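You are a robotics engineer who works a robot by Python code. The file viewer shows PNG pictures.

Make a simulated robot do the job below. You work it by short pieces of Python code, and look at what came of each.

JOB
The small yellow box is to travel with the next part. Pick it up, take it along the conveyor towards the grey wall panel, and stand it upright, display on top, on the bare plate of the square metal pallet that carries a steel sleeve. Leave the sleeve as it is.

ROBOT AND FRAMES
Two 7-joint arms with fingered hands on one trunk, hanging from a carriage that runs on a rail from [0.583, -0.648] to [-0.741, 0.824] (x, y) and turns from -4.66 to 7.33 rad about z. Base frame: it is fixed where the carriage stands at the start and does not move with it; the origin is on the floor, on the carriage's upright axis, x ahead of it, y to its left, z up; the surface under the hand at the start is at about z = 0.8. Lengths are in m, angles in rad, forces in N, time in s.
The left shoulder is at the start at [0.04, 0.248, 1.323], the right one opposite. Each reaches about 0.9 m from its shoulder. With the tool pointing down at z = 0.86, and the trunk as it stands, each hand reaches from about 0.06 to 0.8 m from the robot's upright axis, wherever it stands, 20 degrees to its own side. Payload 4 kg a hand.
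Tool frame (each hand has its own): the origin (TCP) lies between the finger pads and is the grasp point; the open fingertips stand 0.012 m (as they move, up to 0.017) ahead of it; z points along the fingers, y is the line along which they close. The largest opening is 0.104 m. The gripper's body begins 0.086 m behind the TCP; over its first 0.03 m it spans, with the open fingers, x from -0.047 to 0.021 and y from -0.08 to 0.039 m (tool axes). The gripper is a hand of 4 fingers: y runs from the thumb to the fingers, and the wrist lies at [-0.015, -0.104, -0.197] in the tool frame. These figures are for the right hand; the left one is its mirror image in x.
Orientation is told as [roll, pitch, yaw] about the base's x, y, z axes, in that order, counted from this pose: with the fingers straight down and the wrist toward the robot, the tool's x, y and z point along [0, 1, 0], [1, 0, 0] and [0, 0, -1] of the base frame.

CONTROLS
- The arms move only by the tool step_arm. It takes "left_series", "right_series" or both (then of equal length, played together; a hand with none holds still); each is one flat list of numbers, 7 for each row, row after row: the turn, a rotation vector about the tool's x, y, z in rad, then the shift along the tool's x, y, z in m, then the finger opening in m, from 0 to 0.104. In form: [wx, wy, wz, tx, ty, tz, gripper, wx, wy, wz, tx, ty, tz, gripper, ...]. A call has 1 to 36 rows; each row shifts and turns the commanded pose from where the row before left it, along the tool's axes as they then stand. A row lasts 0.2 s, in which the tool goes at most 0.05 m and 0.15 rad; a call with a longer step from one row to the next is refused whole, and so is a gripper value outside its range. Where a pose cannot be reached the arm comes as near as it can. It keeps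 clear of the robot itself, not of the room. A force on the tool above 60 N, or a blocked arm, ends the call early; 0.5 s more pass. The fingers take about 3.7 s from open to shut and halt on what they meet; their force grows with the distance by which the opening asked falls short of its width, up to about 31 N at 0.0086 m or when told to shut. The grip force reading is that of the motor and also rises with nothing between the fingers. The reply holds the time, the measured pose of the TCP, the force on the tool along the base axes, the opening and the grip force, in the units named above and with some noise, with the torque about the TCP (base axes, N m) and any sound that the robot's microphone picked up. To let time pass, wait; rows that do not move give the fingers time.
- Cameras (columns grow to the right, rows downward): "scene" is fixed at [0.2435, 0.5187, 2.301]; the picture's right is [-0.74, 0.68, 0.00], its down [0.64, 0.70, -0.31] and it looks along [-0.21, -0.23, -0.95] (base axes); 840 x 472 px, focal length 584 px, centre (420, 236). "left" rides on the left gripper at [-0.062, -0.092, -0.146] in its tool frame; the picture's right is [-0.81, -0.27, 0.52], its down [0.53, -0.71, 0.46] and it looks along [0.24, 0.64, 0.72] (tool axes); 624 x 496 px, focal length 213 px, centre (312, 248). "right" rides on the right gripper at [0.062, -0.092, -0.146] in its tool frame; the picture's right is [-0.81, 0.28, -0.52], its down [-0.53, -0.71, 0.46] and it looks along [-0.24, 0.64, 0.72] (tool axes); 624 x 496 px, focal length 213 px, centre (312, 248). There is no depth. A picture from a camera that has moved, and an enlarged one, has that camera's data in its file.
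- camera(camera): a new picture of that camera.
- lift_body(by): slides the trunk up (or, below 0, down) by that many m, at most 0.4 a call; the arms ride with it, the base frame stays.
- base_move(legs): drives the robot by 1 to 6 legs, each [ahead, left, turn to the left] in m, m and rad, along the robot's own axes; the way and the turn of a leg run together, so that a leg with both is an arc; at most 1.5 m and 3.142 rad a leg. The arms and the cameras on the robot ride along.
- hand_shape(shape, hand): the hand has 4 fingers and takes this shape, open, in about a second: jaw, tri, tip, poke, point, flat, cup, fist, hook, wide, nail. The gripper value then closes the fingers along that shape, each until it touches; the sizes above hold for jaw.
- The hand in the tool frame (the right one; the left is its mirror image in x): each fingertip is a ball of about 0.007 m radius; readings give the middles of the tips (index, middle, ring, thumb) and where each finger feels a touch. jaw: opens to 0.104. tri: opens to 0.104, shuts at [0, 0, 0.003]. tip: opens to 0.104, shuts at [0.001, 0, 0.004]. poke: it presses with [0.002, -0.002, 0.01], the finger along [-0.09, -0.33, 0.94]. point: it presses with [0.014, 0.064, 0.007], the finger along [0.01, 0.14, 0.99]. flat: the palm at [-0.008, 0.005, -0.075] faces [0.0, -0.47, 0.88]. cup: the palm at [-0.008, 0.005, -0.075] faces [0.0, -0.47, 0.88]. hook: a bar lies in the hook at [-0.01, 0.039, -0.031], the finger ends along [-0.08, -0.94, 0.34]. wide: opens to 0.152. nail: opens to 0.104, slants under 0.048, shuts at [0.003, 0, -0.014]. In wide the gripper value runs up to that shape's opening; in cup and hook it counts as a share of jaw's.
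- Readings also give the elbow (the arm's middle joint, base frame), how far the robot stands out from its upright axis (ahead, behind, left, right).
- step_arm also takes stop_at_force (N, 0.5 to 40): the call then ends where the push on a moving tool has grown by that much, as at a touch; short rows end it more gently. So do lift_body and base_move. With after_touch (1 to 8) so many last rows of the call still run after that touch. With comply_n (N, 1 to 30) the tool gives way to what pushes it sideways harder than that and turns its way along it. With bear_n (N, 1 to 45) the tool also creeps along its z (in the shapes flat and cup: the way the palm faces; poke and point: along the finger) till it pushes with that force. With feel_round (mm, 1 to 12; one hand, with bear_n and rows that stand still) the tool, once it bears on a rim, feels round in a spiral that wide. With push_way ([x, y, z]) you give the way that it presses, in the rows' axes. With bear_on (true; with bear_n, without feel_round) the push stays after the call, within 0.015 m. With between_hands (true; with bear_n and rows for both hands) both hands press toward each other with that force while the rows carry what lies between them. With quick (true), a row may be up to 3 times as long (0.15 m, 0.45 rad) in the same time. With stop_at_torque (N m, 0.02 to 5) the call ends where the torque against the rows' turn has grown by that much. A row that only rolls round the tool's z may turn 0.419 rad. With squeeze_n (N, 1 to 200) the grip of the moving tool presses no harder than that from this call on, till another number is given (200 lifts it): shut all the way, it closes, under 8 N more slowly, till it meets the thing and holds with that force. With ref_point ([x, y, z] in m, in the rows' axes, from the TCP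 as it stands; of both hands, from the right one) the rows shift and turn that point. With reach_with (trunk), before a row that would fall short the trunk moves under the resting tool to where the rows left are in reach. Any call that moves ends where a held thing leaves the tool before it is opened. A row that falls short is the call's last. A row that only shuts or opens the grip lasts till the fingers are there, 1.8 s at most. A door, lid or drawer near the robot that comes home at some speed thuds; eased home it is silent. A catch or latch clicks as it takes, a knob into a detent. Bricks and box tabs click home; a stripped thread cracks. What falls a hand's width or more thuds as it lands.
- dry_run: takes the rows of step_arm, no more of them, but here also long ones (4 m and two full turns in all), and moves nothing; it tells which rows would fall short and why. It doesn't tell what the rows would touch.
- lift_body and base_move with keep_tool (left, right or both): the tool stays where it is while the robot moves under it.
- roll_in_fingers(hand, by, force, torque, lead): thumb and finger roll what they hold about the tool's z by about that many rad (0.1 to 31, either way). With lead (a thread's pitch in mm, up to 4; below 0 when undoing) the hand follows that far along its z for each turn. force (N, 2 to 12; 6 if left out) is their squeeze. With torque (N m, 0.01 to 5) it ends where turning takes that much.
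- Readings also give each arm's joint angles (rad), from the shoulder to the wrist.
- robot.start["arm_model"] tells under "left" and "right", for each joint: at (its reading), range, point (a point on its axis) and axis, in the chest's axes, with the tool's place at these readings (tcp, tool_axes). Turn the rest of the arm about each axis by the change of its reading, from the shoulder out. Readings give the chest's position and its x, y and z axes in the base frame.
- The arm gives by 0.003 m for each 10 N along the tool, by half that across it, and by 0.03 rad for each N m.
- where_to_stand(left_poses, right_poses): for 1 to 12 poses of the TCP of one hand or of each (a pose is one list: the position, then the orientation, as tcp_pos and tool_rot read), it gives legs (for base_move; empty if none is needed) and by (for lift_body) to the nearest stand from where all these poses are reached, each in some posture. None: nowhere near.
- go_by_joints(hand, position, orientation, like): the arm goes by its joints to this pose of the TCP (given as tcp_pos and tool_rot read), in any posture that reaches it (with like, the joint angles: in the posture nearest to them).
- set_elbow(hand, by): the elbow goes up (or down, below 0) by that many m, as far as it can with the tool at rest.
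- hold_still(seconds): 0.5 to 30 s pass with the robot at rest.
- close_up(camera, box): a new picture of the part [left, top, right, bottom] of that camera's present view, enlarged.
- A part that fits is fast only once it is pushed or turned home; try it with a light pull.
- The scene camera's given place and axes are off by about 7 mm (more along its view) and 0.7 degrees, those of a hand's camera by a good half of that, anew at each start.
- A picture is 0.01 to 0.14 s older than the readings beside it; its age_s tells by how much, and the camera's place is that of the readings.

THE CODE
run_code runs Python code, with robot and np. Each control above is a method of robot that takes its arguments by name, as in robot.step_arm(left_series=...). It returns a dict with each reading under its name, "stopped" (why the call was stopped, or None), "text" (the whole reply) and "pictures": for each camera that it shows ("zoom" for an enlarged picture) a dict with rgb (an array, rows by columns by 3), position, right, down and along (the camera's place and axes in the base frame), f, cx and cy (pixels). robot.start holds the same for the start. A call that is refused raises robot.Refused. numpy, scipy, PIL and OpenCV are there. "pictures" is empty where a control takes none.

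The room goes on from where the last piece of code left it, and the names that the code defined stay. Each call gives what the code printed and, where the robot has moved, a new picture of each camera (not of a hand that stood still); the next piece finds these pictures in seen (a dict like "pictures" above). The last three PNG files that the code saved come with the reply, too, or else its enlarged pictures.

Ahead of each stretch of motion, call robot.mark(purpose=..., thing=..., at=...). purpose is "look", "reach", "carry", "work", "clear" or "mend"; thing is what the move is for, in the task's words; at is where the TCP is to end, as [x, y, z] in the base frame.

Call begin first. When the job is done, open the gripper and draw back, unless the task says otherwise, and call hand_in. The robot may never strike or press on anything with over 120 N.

Request:
begin()

```text
The code runs in /workdir/runs/start0.
t: 0.0
left_tcp_pos: [0.3826, 0.4096, 1.1411]
left_tool_rot: [0.0, 0.001, -0.002]
left_force: [0.5, -0.3, -0.1]
left_torque: [0.0, 0.02, -0.01]
left_grip_width: 0.104
left_finger_force: 0.0
left_shape: jaw
left_fingertips: [[-0.0057, 0.0571, 0.0027], [0.0112, 0.059, 0.0035], [0.0277, 0.0605, 0.0006], [-0.0004, -0.0594, 0.0019]]
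left_joint angles: [-0.421, 0.951, 0.74, 2.424, 1.08, -1.531, 0.365]
left_elbow: [-0.0088, 0.5241, 1.1589]
right_tcp_pos: [0.6355, 0.0489, 1.2108]
right_tool_rot: [-0.001, 0.002, 0.001]
right_force: [0.3, 0.8, 0.1]
right_torque: [-0.02, -0.02, -0.02]
right_grip_width: 0.1035
right_finger_force: 0.1
right_shape: jaw
right_fingertips: [[0.0054, 0.058, 0.0034], [-0.0106, 0.0599, 0.0041], [-0.0278, 0.0598, 0.0002], [0.0, -0.0591, 0.002]]
right_joint angles: [1.791, 0.173, -1.639, 1.321, -1.951, 1.339, -1.932]
right_elbow: [0.3574, -0.2769, 1.3911]
trunk travel left (down, up): [-0.445, 0.318]
robot x, y, heading: [0.0013, 0.0018, -0.002]
stands out: [0.711, 0.094, 0.603, 0.342]
chest position: [-0.0007, -0.0009, 1.3228]
chest axes: [[1.0, 0.0, 0.0], [0.0, 1.0, 0.0], [0.0, 0.0, 1.0]]
at 0 s; pictures: scene, right, left
```

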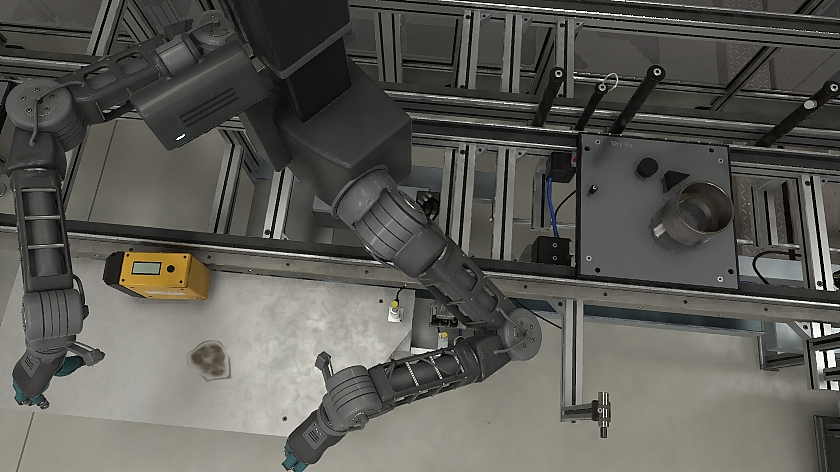

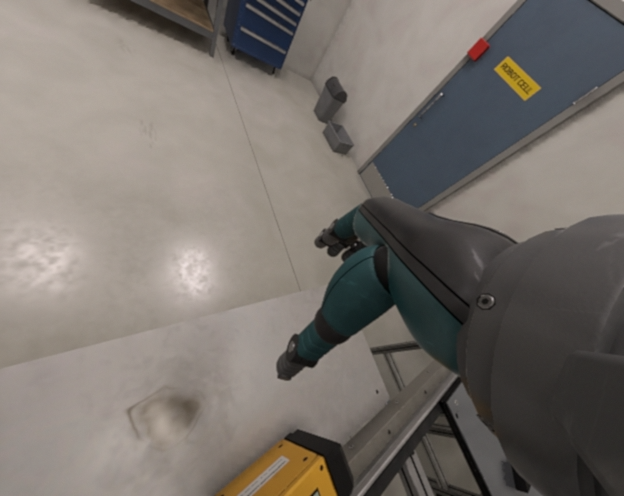

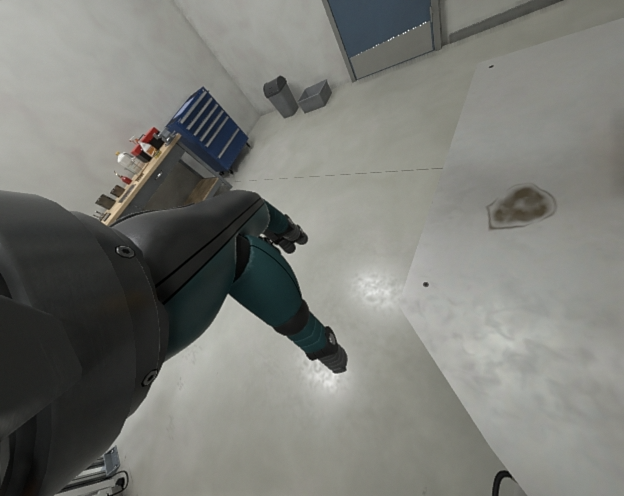

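```python
import json
print({k:(v if k not in('pictures','text') else None) for k,v in robot.start.items()})
for k,p in robot.start['pictures'].items():
    print(k,{a:b for a,b in p.items() if a!='rgb'})
from PIL import Image
r1=robot.close_up(camera='scene',box=[85,225,235,320])
Image.fromarray(r1['pictures']['zoom']['rgb']).save('z1.png')
r2=robot.close_up(camera='scene',box=[540,110,780,310])
Image.fromarray(r2['pictures']['zoom']['rgb']).save('z2.png')
r3=robot.close_up(camera='right',box=[200,380,380,496])
Image.fromarray(r3['pictures']['zoom']['rgb']).save('z3.png')
for r in(r1,r2,r3): print({a:(b if a!='rgb' else b.shape) for a,b in r['pictures']['zoom'].items()})
```

```text
{'stopped': None, 'text': None, 't': 0.0, 'left_tcp_pos': [0.3826, 0.4096, 1.1411], 'left_tool_rot': [0.0, 0.001, -0.002], 'left_force': [0.5, -0.3, -0.1], 'left_torque': [0.0, 0.02, -0.01], 'left_grip_width': 0.104, 'left_finger_force': 0.0, 'left_shape': 'jaw', 'left_fingertips': [[-0.0057, 0.0571, 0.0027], [0.0112, 0.059, 0.0035], [0.0277, 0.0605, 0.0006], [-0.0004, -0.0594, 0.0019]], 'left_joint angles': [-0.421, 0.951, 0.74, 2.424, 1.08, -1.531, 0.365], 'left_elbow': [-0.0088, 0.5241, 1.1589], 'right_tcp_pos': [0.6355, 0.0489, 1.2108], 'right_tool_rot': [-0.001, 0.002, 0.001], 'right_force': [0.3, 0.8, 0.1], 'right_torque': [-0.02, -0.02, -0.02], 'right_grip_width': 0.1035, 'right_finger_force': 0.1, 'right_shape': 'jaw', 'right_fingertips': [[0.0054, 0.058, 0.0034], [-0.0106, 0.0599, 0.0041], [-0.0278, 0.0598, 0.0002], [0.0, -0.0591, 0.002]], 'right_joint angles': [1.791, 0.173, -1.639, 1.321, -1.951, 1.339, -1.932], 'right_elbow': [0.3574, -0.2769, 1.3911], 'trunk travel left (down, up)': [-0.445, 0.318], 'robot x, y, heading': [0.0013, 0.0018, -0.002], 'stands out': [0.711, 0.094, 0.603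, 0.342], 'chest position': [-0.0007, -0.0009, 1.3228], 'chest axes': [[1.0, 0.0, 0.0], [0.0, 1.0, 0.0], [0.0, 0.0, 1.0]], 'pictures': None, 'arm_model': {'left': {'at': [-0.42132, 0.95208, 0.73985, 2.42496, 1.07984, -1.531, 0.36495], 'range': [[-1.15192, 2.96706], [-0.40143, 2.56563], [-2.56563, 2.56563], [0.03491, 2.51327], [-2.86234, 2.86234], [-2.00713, 2.00713], [-3.00197, 3.00197]], 'point': [[0.04, 0.1765, 0.0], [0.04, 0.2483, 0.0], [0.0169, 0.3276, -0.0515], [-0.0093, 0.5246, -0.1656], [0.0932, 0.5099, -0.1121], [0.277, 0.4245, 0.0146], [0.3101, 0.4245, -0.0293]], 'axis': [[0.0, -1.0, 0.0], [0.9126, 0.0, -0.4089], [0.2372, -0.8146, 0.5293], [0.3693, -0.4283, -0.8247], [-0.769, 0.3574, -0.53], [-0.286, -0.9338, -0.2148], [-0.6019, 0.0006, 0.7986]], 'slides': [False, False, False, False, False, False, False], 'tcp': [0.3815, 0.4094, -0.1826], 'tool_axes': [[0.001, 1.0, 0.0], [1.0, -0.001, 0.0001], [0.0001, 0.0, -1.0]]}, 'right': {'at': [1.79088, 0.17244, -1.63974, 1.32174, -1.9511, 1.33919, -1.93278], 'range': [[-1.15192, 2.96706], [-0.40143, 2.56563], [-2.56563, 2.56563], [0.03491, 2.51327], [-2.86234, 2.86234], [-2.00713, 2.00713], [-3.00197, 3.00197]], 'point': [[0.04, -0.1765, 0.0], [0.04, -0.2483, 0.0], [0.1336, -0.265, 0.021], [0.3575, -0.2737, 0.0689], [0.4313, -0.1839, 0.0783], [0.5301, 0.0337, 0.084], [0.5632, 0.0337, 0.0401]], 'axis': [[0.0, -1.0, 0.0], [0.2184, 0.0, -0.9759], [0.9614, -0.1715, 0.2151], [-0.2063, 0.0678, 0.9761], [0.4133, 0.9103, 0.0241], [-0.7469, 0.3541, -0.5627], [0.6018, 0.0001, -0.7987]], 'slides': [False, False, False, False, False, False, False], 'tcp': [0.6346, 0.0487, -0.1132], 'tool_axes': [[-0.0001, 1.0, 0.0001], [1.0, 0.0001, -0.0001], [-0.0001, 0.0001, -1.0]]}}}
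scene {'position': array([0.2435, 0.5187, 2.301 ]), 'right': array([-0.7372,  0.6756,  0.    ]), 'down': array([ 0.6428,  0.7015, -0.3077]), 'along': array([-0.2079, -0.2269, -0.9515]), 'f': 584.0, 'cx': 420.0, 'cy': 236.0, 'age_s': 0.109}
right {'position': array([0.5421, 0.1109, 1.3572]), 'right': array([ 0.2769, -0.8106,  0.516 ]), 'down': array([-0.7137, -0.5331, -0.4544]), 'along': array([ 0.6434, -0.2425, -0.7261]), 'f': 213.1, 'cx': 312.0, 'cy': 248.0, 'age_s': 0.119}
left {'position': array([0.2894, 0.3482, 1.2858]), 'right': array([-0.2757, -0.8105, -0.5167]), 'down': array([-0.7132,  0.5329, -0.4555]), 'along': array([ 0.6446,  0.243 , -0.7249]), 'f': 213.1, 'cx': 312.0, 'cy': 248.0, 'age_s': 0.106}
{'position': array([0.2435, 0.5187, 2.301 ]), 'right': array([-0.7372,  0.6756,  0.    ]), 'down': array([ 0.6428,  0.7015, -0.3077]), 'along': array([-0.2079, -0.2269, -0.9515]), 'f': 2901.4, 'cx': 1711.8, 'cy': 54.7, 'age_s': 0.109, 'rgb': (472, 840, 3)}
{'position': array([0.2435, 0.5187, 2.301 ]), 'right': array([-0.7372,  0.6756,  0.    ]), 'down': array([ 0.6428,  0.7015, -0.3077]), 'along': array([-0.2079, -0.2269, -0.9515]), 'f': 1378.2, 'cx': -146.4, 'cy': 297.4, 'age_s': 0.109, 'rgb': (472, 840, 3)}
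{'position': array([0.5421, 0.1109, 1.3572]), 'right': array([ 0.2769, -0.8106,  0.516 ]), 'down': array([-0.7137, -0.5331, -0.4544]), 'along': array([ 0.6434, -0.2425, -0.7261]), 'f': 738.8, 'cx': 388.3, 'cy': -363.7, 'age_s': 0.119, 'rgb': (496, 624, 3)}
at 0 s; pictures: z1.png, z2.png, z3.png
```

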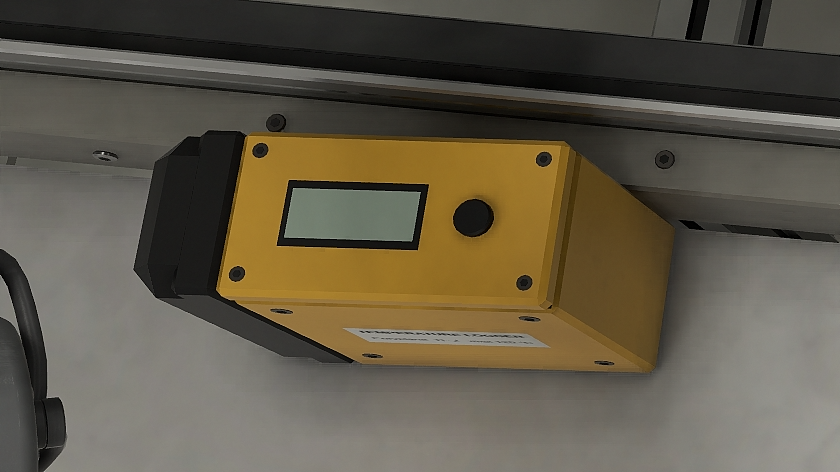

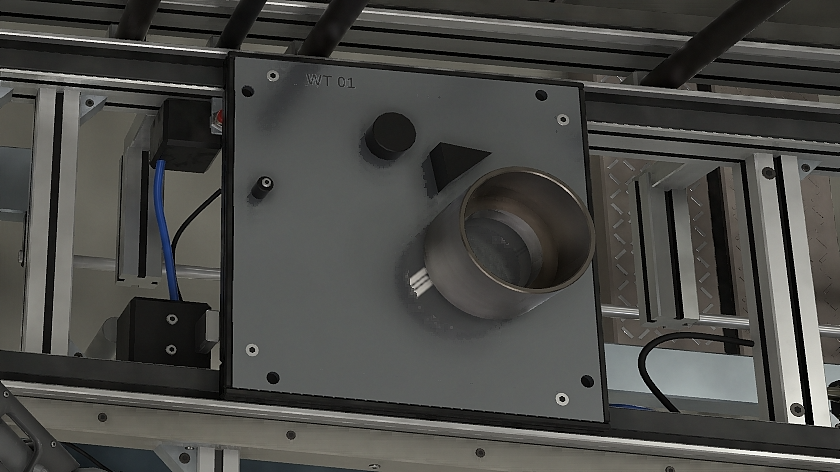

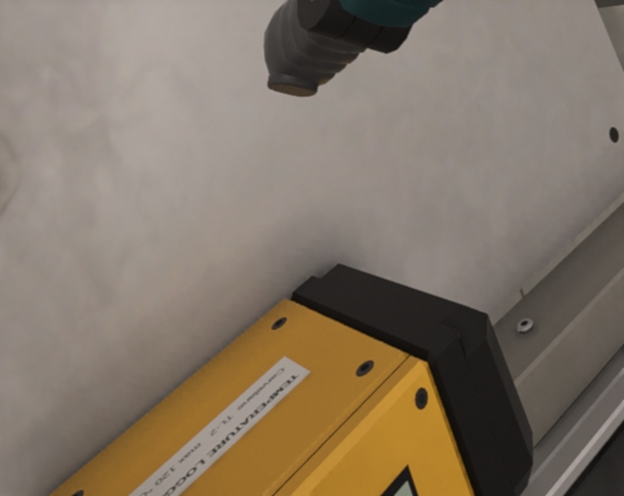

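```python
def ray(p,u,v):
    d=np.array(p['along'])+(u-p['cx'])/p['f']*np.array(p['right'])+(v-p['cy'])/p['f']*np.array(p['down'])
    return np.array(p['position']),d/np.linalg.norm(d)
def onz(p,u,v,z):
    o,d=ray(p,u,v); return o+d*(z-o[2])/d[2]
def tri(*obs):
    A=np.zeros((3,3));b=np.zeros(3);R=[ray(*o) for o in obs]
    for o,d in R:
        M=np.eye(3)-np.outer(d,d);A+=M;b+=M@o
    x=np.linalg.solve(A,b)
    return x,[round(float(np.linalg.norm(np.cross(x-o,d))),4) for o,d in R]
def proj(p,X):
    d=np.array(X)-np.array(p['position']);z=d@p['along']
    return np.array([p['cx']+p['f']*(d@p['right'])/z,p['cy']+p['f']*(d@p['down'])/z])
np.set_printoptions(precision=4,suppress=True)
Z1,Z2,Z3=[r['pictures']['zoom'] for r in(r1,r2,r3)]
S,RC,LC=[robot.start['pictures'][k] for k in('scene','right','left')]
print('top screw',tri((Z1,237,273),(Z3,421,398)))
print('side upper screw',tri((Z1,282,311),(Z3,365,368)))
print('side lower screw',tri((Z1,373,356),(Z3,279,323)))
print('side lower screw2',tri((Z1,604,363),(Z3,78,493)))
print('bottom corner',tri((Z1,355,364),(Z3,290,299)))
print('rail screw',tri((Z1,105,156),(Z3,525,325)))
print('stain',tri((S,209,360),(RC,165,415),(LC,521,206)))
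print('table screw',tri((S,285,418),(LC,426,284)))
for nm,c,b in [('a','scene',[360,250,660,440]),('b','right',[380,360,624,496]),('c','scene',[570,125,670,290])]:
    r=robot.close_up(camera=c,box=b);Image.fromarray(r['pictures']['zoom']['rgb']).save(nm+'.png');globals()['Z'+nm]=r['pictures']['zoom']
```

```text
top screw (array([ 0.5234, -0.1594,  0.9968]), [0.0143, 0.0143])
side upper screw (array([ 0.5235, -0.1382,  0.9822]), [0.0133, 0.0133])
side lower screw (array([ 0.5212, -0.124 ,  0.9173]), [0.0116, 0.0116])
side lower screw2 (array([ 0.4465, -0.0589,  0.8979]), [0.0069, 0.0069])
bottom corner (array([ 0.531 , -0.1295,  0.9109]), [0.0116, 0.0116])
rail screw (array([ 0.5682, -0.3418,  0.8404]), [0.0172, 0.0172])
stain (array([0.5107, 0.0664, 0.8182]), [0.0229, 0.0109, 0.0134])
table screw (array([0.4803, 0.2871, 0.7522]), [0.012, 0.012])
at 0 s; pictures: a.png, b.png, c.png
```

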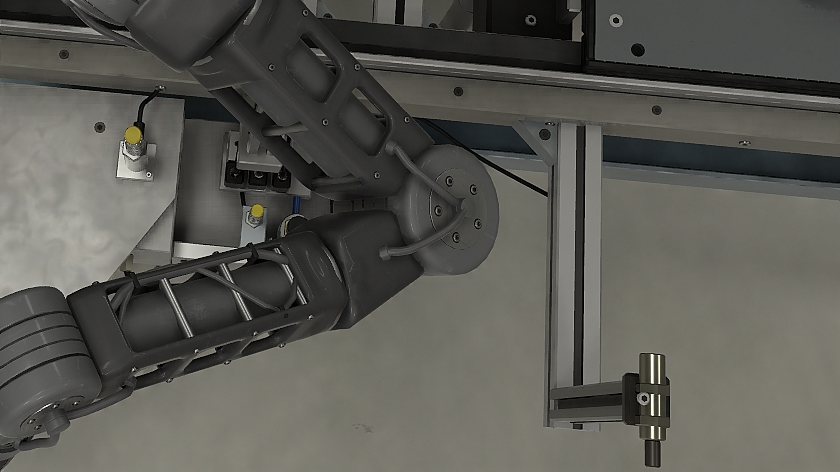

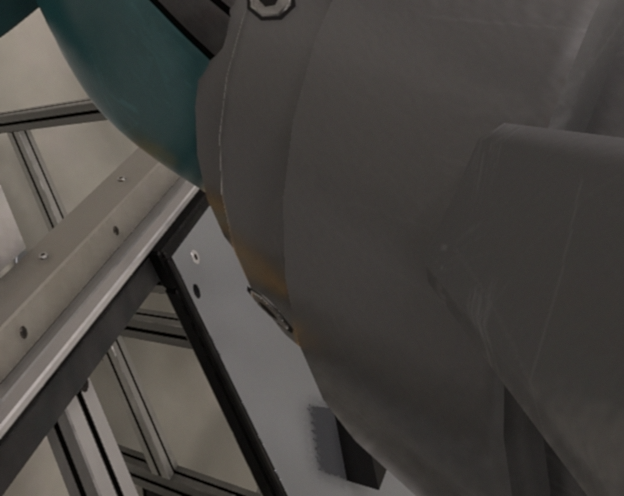

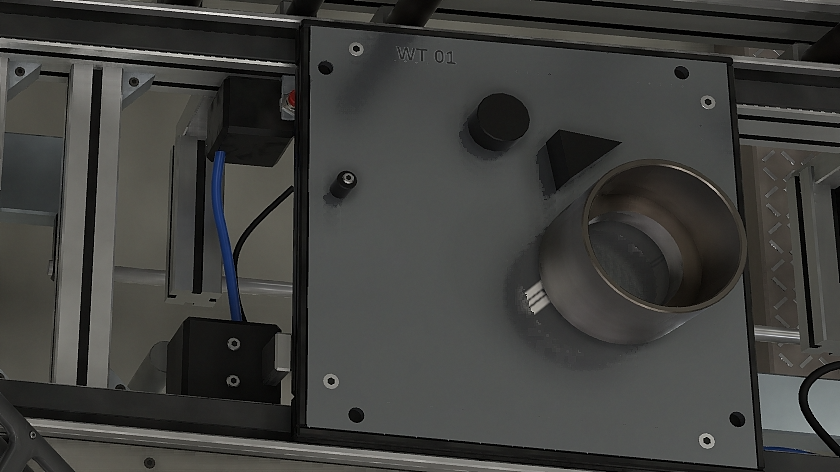

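```python
for nm,c,b in [('d','scene',[340,0,640,170]),('e','scene',[540,0,840,170]),('f','scene',[540,270,840,472])]:
    r=robot.close_up(camera=c,box=b);Image.fromarray(r['pictures']['zoom']['rgb']).save(nm+'.png');globals()['Z'+nm]=r['pictures']['zoom']
```

```text
at 0 s; pictures: d.png, e.png, f.png
```

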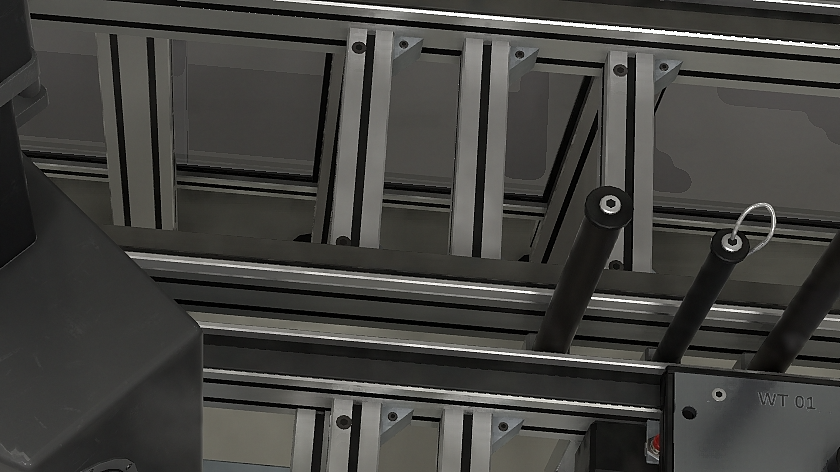

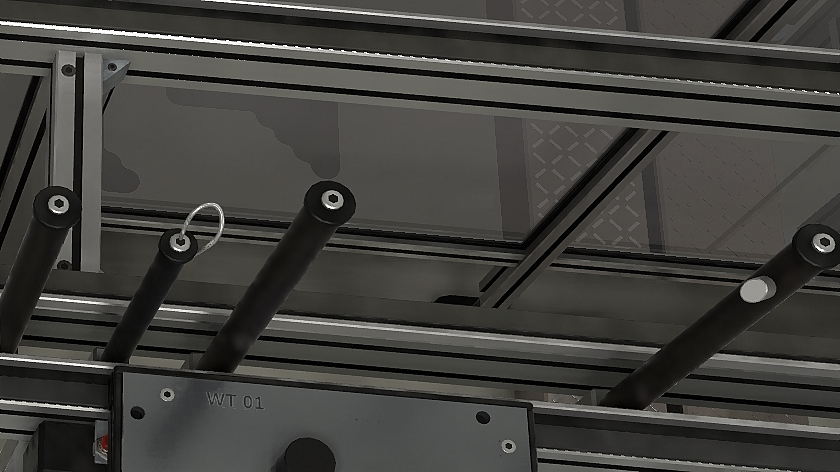

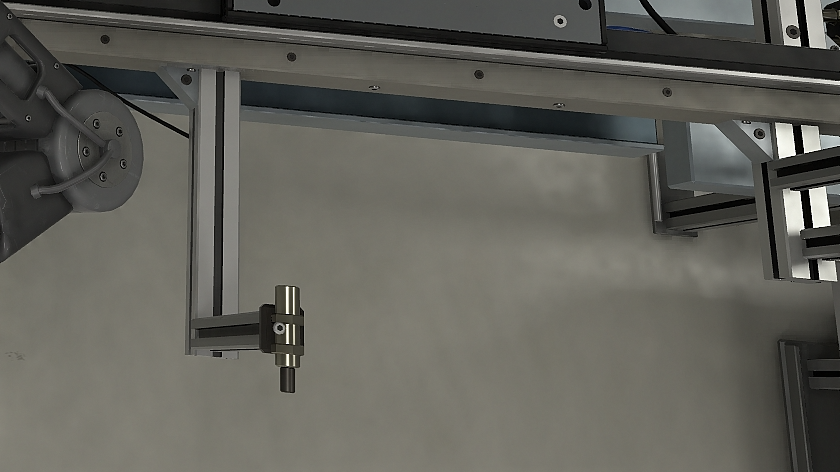

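```python
for nm,c,b in [('g','scene',[0,335,140,414]),('h','scene',[240,393,380,472]),('i','scene',[0,0,300,260])]:
    r=robot.close_up(camera=c,box=b);Image.fromarray(r['pictures']['zoom']['rgb']).save(nm+'.png');globals()['Z'+nm]=r['pictures']['zoom']
```

```text
at 0 s; pictures: g.png, h.png, i.png
```

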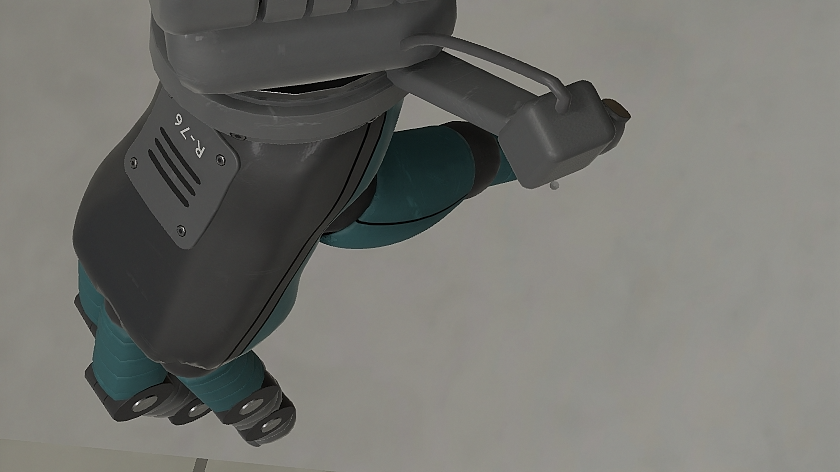

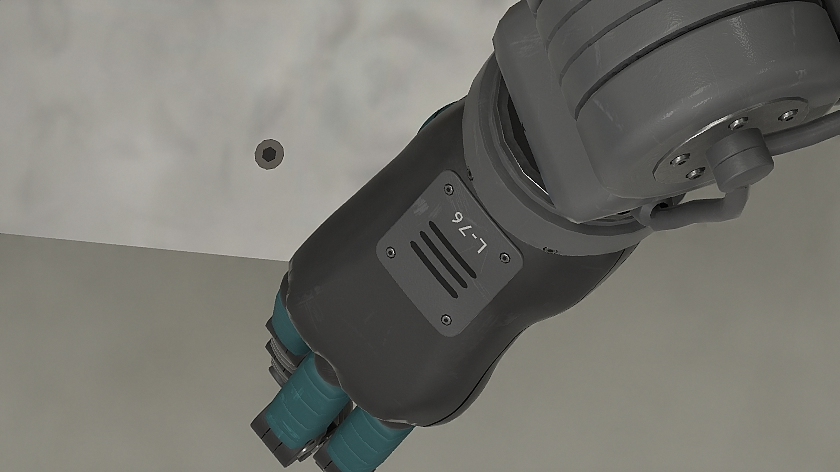

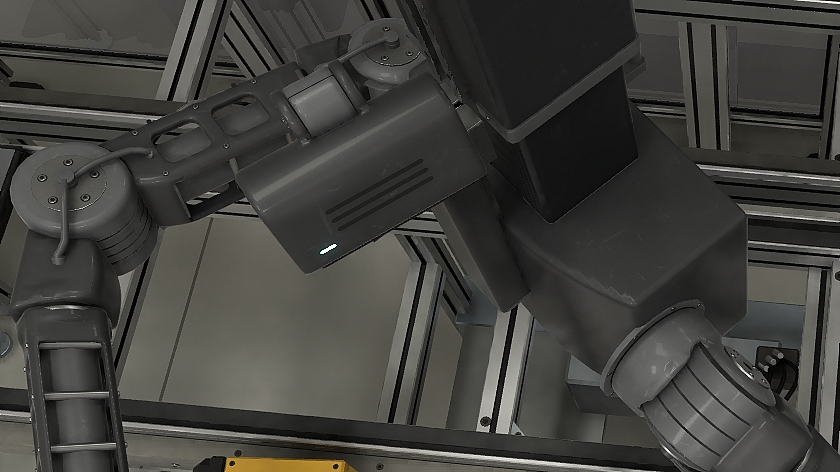

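```python
def zoom(nm,c,b):
    r=robot.close_up(camera=c,box=b);p=r['pictures']['zoom'];Image.fromarray(p['rgb']).save(nm+'.png');globals()['Z'+nm]=p;return p
zoom('j','scene',[0,65,140,144]);zoom('k','scene',[450,295,590,374]);zoom('l','scene',[145,0,285,79])
```

```text
at 0 s; pictures: j.png, k.png, l.png
```

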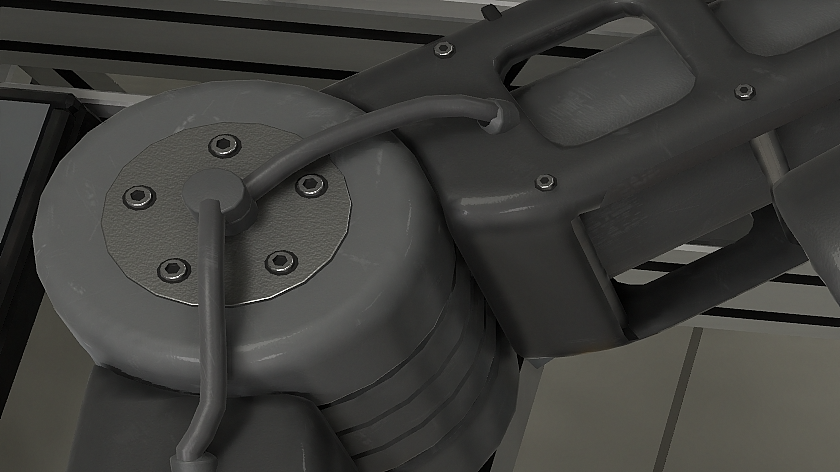

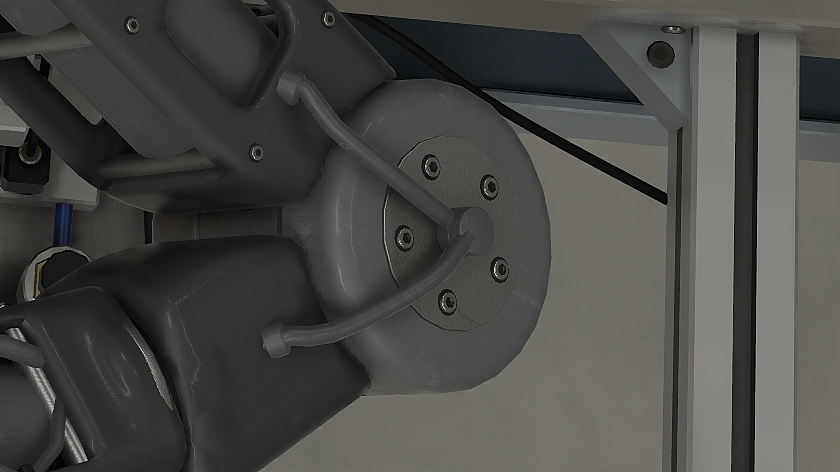

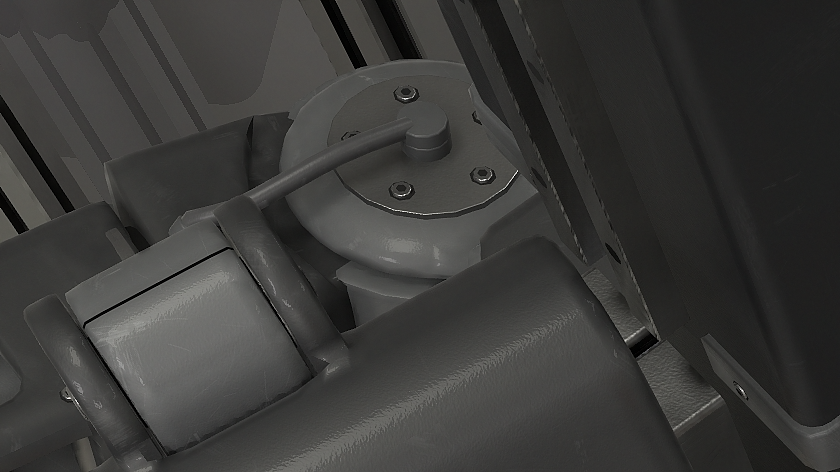

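```python
zoom('m','scene',[140,320,280,399]);zoom('n','right',[112,374,216,457]);zoom('o','left',[470,165,574,248])
```

```text
at 0 s; pictures: m.png, n.png, o.png
```

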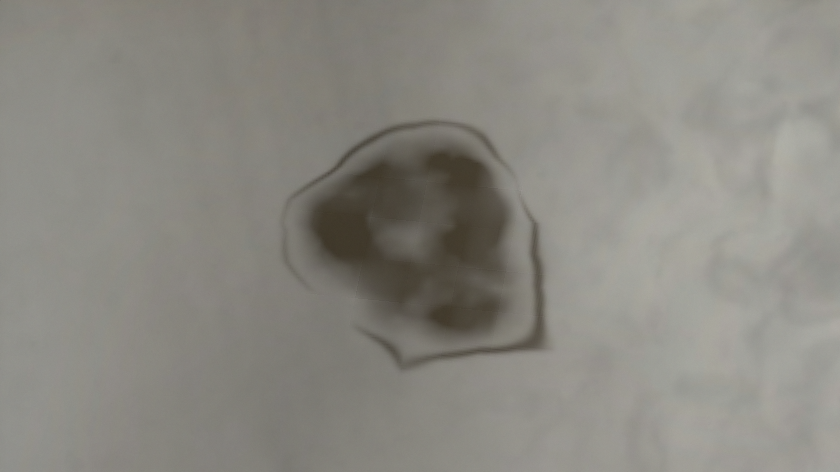

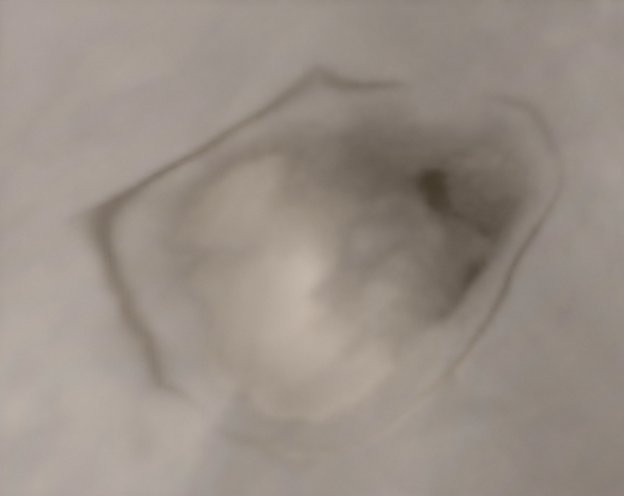

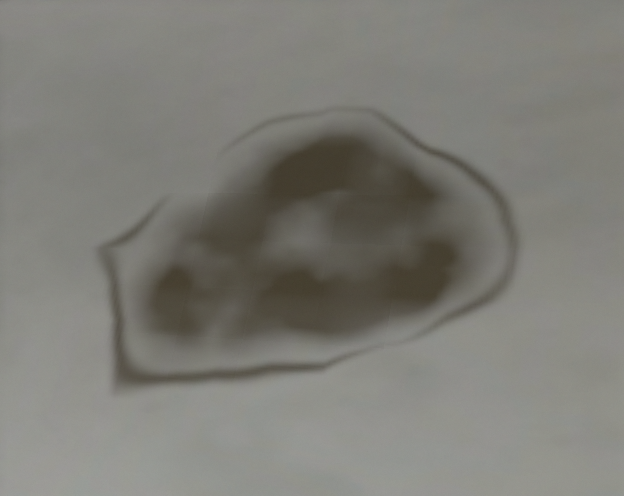

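```python
from scipy.optimize import least_squares
from scipy.spatial.transform import Rotation as Rot
def corr(p,c):
    R=np.array([p['right'],p['down'],p['along']]).T
    q=dict(p);q['position']=np.array(p['position'])+R@c[:3]
    R2=R@Rot.from_rotvec(c[3:]).as_matrix()
    q['right'],q['down'],q['along']=R2.T
    return q
chest=np.array([0.0005,0.0,1.3235])
AM=robot.start['arm_model']
pts={
'ts_fl':[('s',Z1,237,273),('r',Z3,421,398)],
'ss_ul':[('s',Z1,282,311),('r',Z3,365,368)],
'ss_ll':[('s',Z1,373,356),('r',Z3,279,323)],
'rail':[('s',Z1,105,156),('r',Z3,525,325)],
'st1':[('s',Zm,541,345),('r',Zn,97,217),('l',Zo,121,381)],
'st2':[('s',Zm,404,364),('r',Zn,320,73),('l',Zo,105,250)],
'tsc':[('s',Zh,269,154),('l',LC,426,284.5)],
}
eR=np.mean([(225,145),(311,184),(280,260),(174,269),(138,196)],0)
eL=np.mean([(432,166),(490,187),(501,269),(449,302),(406,238)],0)
def ba(pts,extra=None,verbose=True):
    names=list(pts)
    x0=np.concatenate([np.zeros(18),[0.055,0.055,0.04]]+[tri(*[o[1:] for o in pts[n]])[0] for n in names])
    def res(x):
        C={'s':x[:6],'r':x[6:12],'l':x[12:18]};out=[]
        out+=list(C['s']/[.007,.007,.012,.012,.012,.012])
        for k in 'rl': out+=list(C[k]/[.004,.004,.006,.007,.007,.007])
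        def rp(k,p,u,v,X,s):
            q=corr(p,C[k]);d=np.linalg.norm(X-q['position'])
            return list((proj(q,X)-[u,v])/p['f']*d/s)
        for i,n in enumerate(names):
            X=x[21+3*i:24+3*i]
            for o in pts[n]: out+=rp(*o,X,0.0015)
        J=lambda h,j,d: chest+np.array(AM[h]['point'][j])+d*np.array(AM[h]['axis'][j])
        out+=rp('s',Zj,*eR,J('right',3,x[18]),0.002)
        out+=rp('s',Zk,*eL,J('left',3,-x[18]),0.002)
        out+=rp('s',Zl,425,143,J('right',1,-x[19]),0.002)
        out+=rp('s',Zh,733,141,J('left',5,-x[20]),0.003)
        out+=rp('s',Zg,610,120,np.array([0.6355-0.0591,0.0489,1.2088]),0.004)
        if extra: out+=extra({n:x[21+3*i:24+3*i] for i,n in enumerate(names)})
        return np.array(out)
    s=least_squares(res,x0);x=s.x
    C={'s':x[:6],'r':x[6:12],'l':x[12:18]};P={n:x[21+3*i:24+3*i] for i,n in enumerate(names)}
    if verbose:
        print('cost',s.cost,C,x[18:21]);print(np.round(s.fun,1))
        for n in P: print(n,P[n])
    return C,P
C,P=ba(pts)
```

```text
cost 3.2847551156565498 {'s': array([ 0.0038, -0.0018,  0.0045, -0.0023,  0.0148, -0.0003]), 'r': array([ 0.001 , -0.003 ,  0.0026,  0.0033,  0.0029,  0.0032]), 'l': array([ 0.0015,  0.0005, -0.003 , -0.0006,  0.0034,  0.0007])} [0.0518 0.0574 0.0378]
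[ 0.5 -0.3  0.4 -0.2  1.2 -0.   0.3 -0.7  0.4  0.5  0.4  0.5  0.4  0.1
 -0.5 -0.1  0.5  0.1  0.1  0.   0.1 -0.   0.   0.   0.  -0.   0.2  0.2
  0.2  0.  -0.2 -0.  -0.1  0.1 -0.  -0.4 -0.2 -0.4  0.2  0.  -0.   0.2
  0.1  0.2 -0.  -0.  -0.  -0.  -0.   0.   0.4 -0.2  0.1 -0.3  0.1 -0.
 -0.2  0.1 -0.9  0.8]
ts_fl [ 0.5196 -0.1786  0.9463]
ss_ul [ 0.5211 -0.1648  0.9144]
ss_ll [ 0.5213 -0.1641  0.8108]
rail [ 0.5631 -0.3485  0.8113]
st1 [0.4974 0.1311 0.7917]
st2 [0.5448 0.0989 0.7902]
tsc [0.4609 0.2988 0.7812]
at 0 s; pictures: none, as the robot has not moved
```

```python
def sz(p,u,v,z): return onz(corr(p,C['s']),u,v,z)
zt=0.945
scr=[sz(Z1,*uv,zt) for uv in[(237,273),(260,150),(544,159),(524,283)]]
print(np.array(scr))
cor=[sz(Z1,*uv,zt-0.003) for uv in[(217,297),(246,133),(577,143),(552,310),(152,296),(182,137),(134,268),(155,160)]]
print(np.array(cor))
d=(scr[2]+scr[3]-scr[0]-scr[1]);print('axis',np.degrees(np.arctan2(d[1],d[0])))
ua=d/np.linalg.norm(d);va=np.array([ua[1],-ua[0],0]);c0=np.mean(scr,0);print(c0)
for c in cor: print((c-c0)@ua,(c-c0)@va)
print('button',sz(Z1,472,218,zt+0.005))
for z in(0.78,0.79,0.8): print('bottom',sz(Z1,652,373,z),sz(Z1,355,364,z))
# pallet
for z in(0.82,0.85):
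    print(z)
    for nm,uv in dict(s1=(356,48),s2=(708,102),s3=(707,440),s4=(331,381),pin=(337,194),puck=(492,130),sleeve=(612,275),free=(430,300)).items():
        print(nm,sz(Zc,*uv,z))
ur=np.array([-0.6687,0.7435,0]);vr=np.array([0.7435,0.6687,0])
for z in(0.80,0.82,0.84,0.86):
    a=onz(corr(Zb,C['r']),195,257,z);b=sz(Zc,331,381,z);c=sz(Zc,707,440,z)
    print(z,a@vr,b@vr,c@vr,a@ur,b@ur,c@ur)
```

```text
[[ 0.5199 -0.1795  0.945 ]
 [ 0.4775 -0.2229  0.945 ]
 [ 0.3801 -0.1275  0.945 ]
 [ 0.423  -0.0839  0.945 ]]
[[ 0.534  -0.1776  0.942 ]
 [ 0.4782 -0.2362  0.942 ]
 [ 0.364  -0.1248  0.942 ]
 [ 0.4214 -0.0656  0.942 ]
 [ 0.5563 -0.1987  0.942 ]
 [ 0.5019 -0.2552  0.942 ]
 [ 0.5549 -0.2159  0.942 ]
 [ 0.5178 -0.2543  0.942 ]]
axis 135.4978894732057
[ 0.4501 -0.1534  0.945 ]
-0.07677274883073053 0.04159804346034992
-0.07801791144662892 -0.039390323951403655
0.08153292963630555 -0.03991229807419052
0.0820641582514426 0.04251539499049903
-0.10743874043074784 0.04215419095209781
-0.1082781826721836 -0.03632638379233875
-0.11856488986343941 0.028904039665037656
-0.11896797414566108 -0.024429987170399608
button [ 0.4218 -0.1243  0.95  ]
bottom [ 0.4246 -0.0723  0.78  ] [ 0.5365 -0.1816  0.78  ]
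bottom [ 0.4234 -0.0684  0.79  ] [ 0.5345 -0.177   0.79  ]
bottom [ 0.4221 -0.0645  0.8   ] [ 0.5326 -0.1724  0.8   ]
0.82
s1 [-0.6564  0.3182  0.82  ]
s2 [-0.8682  0.5901  0.82  ]
s3 [-0.598  0.802  0.82 ]
s4 [-0.3852  0.5309  0.82  ]
pin [-0.5274  0.4097  0.82  ]
puck [-0.6885  0.4665  0.82  ]
sleeve [-0.6585  0.6408  0.82  ]
free [-0.5124  0.5407  0.82  ]
0.85
s1 [-0.6383  0.3223  0.85  ]
s2 [-0.8457  0.5887  0.85  ]
s3 [-0.581   0.7962  0.85  ]
s4 [-0.3725  0.5306  0.85  ]
pin [-0.5118  0.4119  0.85  ]
puck [-0.6697  0.4676  0.85  ]
sleeve [-0.6403  0.6383  0.85  ]
free [-0.4972  0.5403  0.85  ]
0.8 0.04332385781142476 0.062427965067289426 0.08577158943672283 -1.1398610089165686 0.6580364704108501 1.006579809632105
0.82 0.05901134330429501 0.06859999488654488 0.09163180528449816 -1.1090918367180715 0.6522696759396287 0.9961573249768917
0.84 0.0746988287971653 0.07477202470580051 0.09749202113227338 -1.078322664519574 0.6465028814684074 0.9857348403216784
0.86 0.09038631429003559 0.080944054525056 0.10335223698004875 -1.0475534923210768 0.6407360869971861 0.9753123556664649
at 0 s; pictures: none, as the robot has not moved
```

```python
import cv2
def toolR(rot): return Rot.from_euler('xyz',rot).as_matrix()@np.array([[0,1,0],[1,0,0],[0,0,-1.]]).T
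st=robot.start
Rt=toolR(st['right_tool_rot']);pt=np.array(st['right_tcp_pos'])
zoom('p','right',[240,180,440,400])
def overlay(p,k,X,nm,col=(255,0,0),lines=()):
    im=np.ascontiguousarray(p['rgb']).copy();q=corr(p,C[k])
    for x in X:
        u=proj(q,x);cv2.circle(im,(int(round(u[0])),int(round(u[1]))),2,col,-1)
    for a,b in lines:
        cv2.line(im,tuple(int(round(t)) for t in proj(q,a)),tuple(int(round(t)) for t in proj(q,b)),(0,255,255),1,cv2.LINE_AA)
    Image.fromarray(im).save(nm+'.png')
X=[pt+Rt@(np.array(t)+[0,0,-dz]) for t in(st['right_fingertips'][0],st['right_fingertips'][3]) for dz in np.arange(0,0.081,0.01)]
overlay(Zp,'r',X,'p');overlay(Zg,'s',X,'g2')
```

```text
at 0 s; pictures: p.png, g2.png
```

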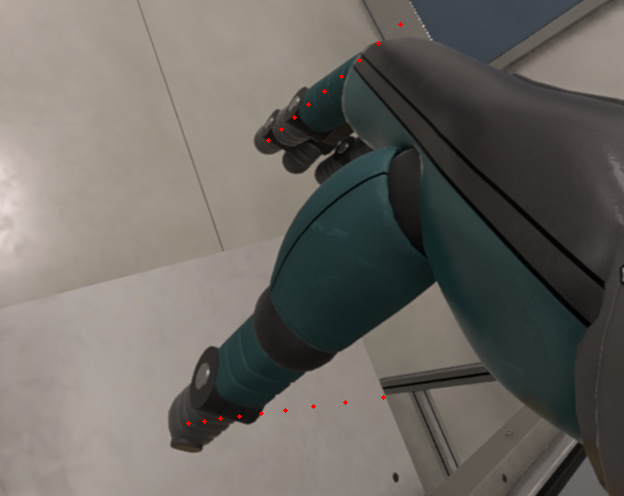

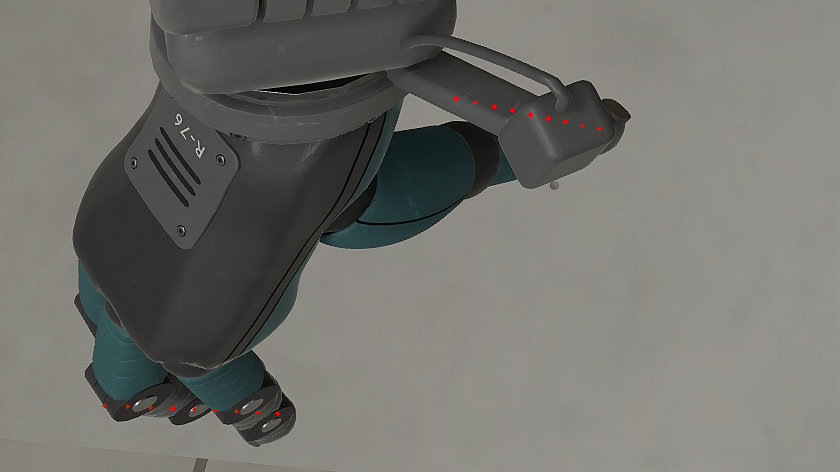

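```python
qp=corr(Zp,C['r']);qg=corr(Zg,C['s'])
T=lambda X: Rt.T@(X-pt)
for nm,a,b in[('mcp',(293,330),(476,158)),('idx pip screw',(297,103),(255,405)),('idx dip screw',(269,120),(271,425)),('nail',(186,447),(617,108))]:
    X,e=tri((qp,*a),(qg,*b));print(nm,T(X),e)
def onx(uv,x):
    o,d=ray(qp,*uv);o=T(o);d=Rt.T@d;return o+d*(x-o[0])/d[0]
for nm,uv in[('end',(184,445)),('ip',(222,385)),('mcp',(293,330)),('base',(390,215))]:
    print(nm,onx(uv,0),onx(uv,0.005))
for uv in[(0,222),(300,252),(560,279),(838,306)]: 
    X=sz(S,*uv,0.84);print(X,X@ur,X@vr)
```

```text
mcp [ 0.0113 -0.049  -0.0627] [0.0001, 0.0001]
idx pip screw [ 0.0141  0.0459 -0.0335] [0.0007, 0.0007]
idx dip screw [ 0.0127  0.0555 -0.0095] [0.0002, 0.0002]
nail [-0.0064 -0.0632  0.013 ] [0.0001, 0.0001]
end [-0.     -0.0651 -0.0001] [ 0.005  -0.0671 -0.0119]
ip [ 0.     -0.0499 -0.013 ] [ 0.005  -0.0531 -0.0237]
mcp [ 0.     -0.0398 -0.044 ] [ 0.005  -0.0438 -0.0523]
base [ 0.     -0.0177 -0.0751] [ 0.005  -0.0235 -0.0809]
[ 0.6893 -0.5799  0.84  ] -0.8921057686568434 0.12471216245901036
[0.1648 0.0116 0.84  ] -0.101586459706526 0.13025329642869016
[-0.2805  0.5177  0.84  ] 0.5725141926255394 0.13762280487421363
[-0.7529  1.0472  0.84  ] 1.2820185448288228 0.1404765576388263
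at 0 s; pictures: none, as the robot has not moved
```

```python
from scipy.spatial.transform import Slerp
last=robot.start
def rows_from(poses,grip,p0,R0):
    out=[]
    for i,(p,R) in enumerate(poses):
        g=grip[i] if np.ndim(grip) else grip
        out+=list(Rot.from_matrix(R0.T@R).as_rotvec())+list(R0.T@(p-p0))+[g];p0,R0=p,R
    return [float(v) for v in out]
def plan(goal,rot,grip,n,via=None,st=None,h='right'):
    st=st or last
    p0=np.array(st[h+'_tcp_pos']);R0=toolR(st[h+'_tool_rot']);R1=toolR(rot) if rot is not None else R0
    goal=np.array(goal,float);via=(p0+goal)/2 if via is None else np.array(via,float)
    sl=Slerp([0,1],Rot.from_matrix([R0,R1]));poses=[]
    for i in range(1,n+1):
        t=i/n;s=0.3*t+0.7*(3*t*t-2*t**3)
        poses.append(((1-s)**2*p0+2*s*(1-s)*via+s*s*goal,sl(min(s,1)).as_matrix()))
    return rows_from(poses,grip,p0,R0)
G=c0-0.008*ua+0.0012*va;yawG=np.radians(45.5);print(G)
pre=[G[0],G[1],1.01]
rows=plan(pre,[0,0,yawG],0.104,13,via=[G[0]+0.02,G[1]+0.02,1.15])
a=np.array(rows).reshape(-1,7);print(np.linalg.norm(a[:,:3],axis=1).max(),np.linalg.norm(a[:,3:6],axis=1).max())
print(robot.dry_run(right_series=rows+[0,0,0,0,0,0.09,0.104])['text'])
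print(robot.where_to_stand(right_poses=[[-0.497,0.54,0.985,0,0,np.radians(128)],[-0.497,0.54,1.15,0,0,np.radians(128)]])['text'])
```

```text
[ 0.4567 -0.1582  0.945 ]
0.08223681558680992 0.03829509504834031
every row is in reach
right fingertips at the last pose, as now bent (base frame): [[0.493, -0.112, 0.916], [0.505, -0.124, 0.915], [0.517, -0.136, 0.919], [0.415, -0.2, 0.916]]
legs: [[-0.2269, 0.2526, 0.0], [0.0, 0.0, -0.262]]
by: 0.0
at 0 s; pictures: scene
```

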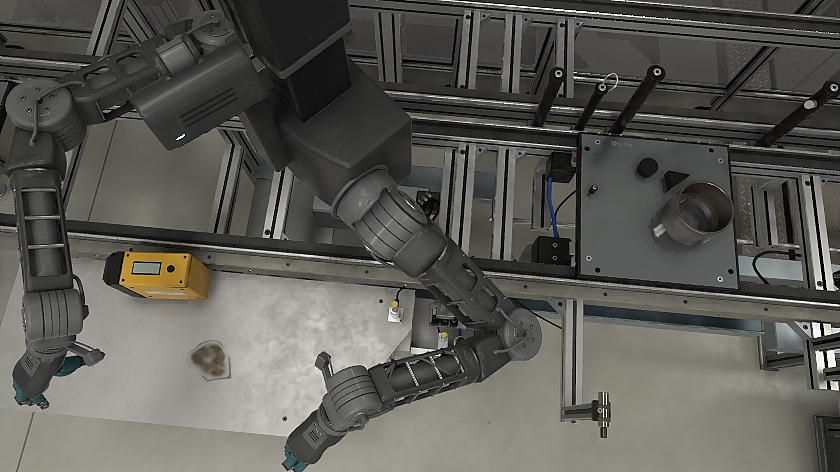

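```python
robot.mark(purpose='reach',thing='small yellow box',at=[float(G[0]),float(G[1]),0.926])
last=robot.step_arm(right_series=rows);print(last['text'])
pre_st=last
```

```text
t: 3.0
left_tcp_pos: [0.3826, 0.4096, 1.1411]
left_tool_rot: [0.0, 0.001, -0.002]
left_force: [-0.6, -0.9, -0.1]
left_torque: [0.0, 0.05, -0.02]
left_grip_width: 0.104
left_finger_force: 0.1
left_shape: jaw
left_fingertips: [[-0.0057, 0.0571, 0.0027], [0.0112, 0.059, 0.0035], [0.0277, 0.0605, 0.0006], [-0.0004, -0.0594, 0.0019]]
left_joint angles: [-0.422, 0.951, 0.74, 2.424, 1.079, -1.531, 0.365]
left_elbow: [-0.0088, 0.5241, 1.1589]
right_tcp_pos: [0.4554, -0.1575, 1.0084]
right_tool_rot: [-0.001, -0.005, 0.79]
right_force: [0.0, -0.5, 0.1]
right_torque: [0.0, -0.01, 0.0]
right_grip_width: 0.1035
right_finger_force: 0.0
right_shape: jaw
right_fingertips: [[0.0054, 0.058, 0.0034], [-0.0106, 0.0599, 0.0041], [-0.0278, 0.0598, 0.0002], [0.0, -0.0591, 0.002]]
right_joint angles: [1.539, 1.114, -1.892, 2.169, -2.073, 0.682, -2.679]
right_elbow: [0.2087, -0.5253, 1.3051]
right joints allow a turn about the tool's z of: [5.934, -0.175]
trunk travel left (down, up): [-0.445, 0.318]
robot x, y, heading: [0.0013, 0.0018, -0.002]
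stands out: [0.53, 0.094, 0.603, 0.6]
chest position: [-0.0007, -0.0009, 1.323]
chest axes: [[1.0, 0.0, 0.0], [0.0, 1.0, 0.0], [0.0, 0.0, 1.0]]
at 3 s; pictures: scene, right
```

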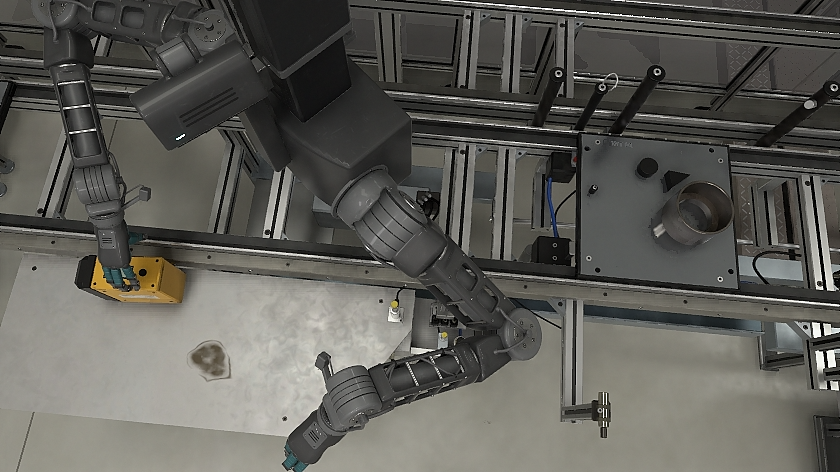

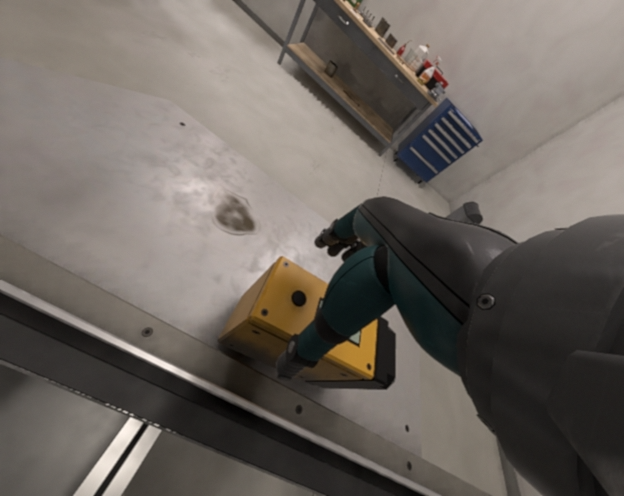

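```python
zoom('q','scene',[60,235,200,314]);zoom('r','right',[210,245,410,404]);zoom('s','right',[170,110,330,245])
R2=seen['right']
```

```text
at 4 s; pictures: q.png, r.png, s.png
```

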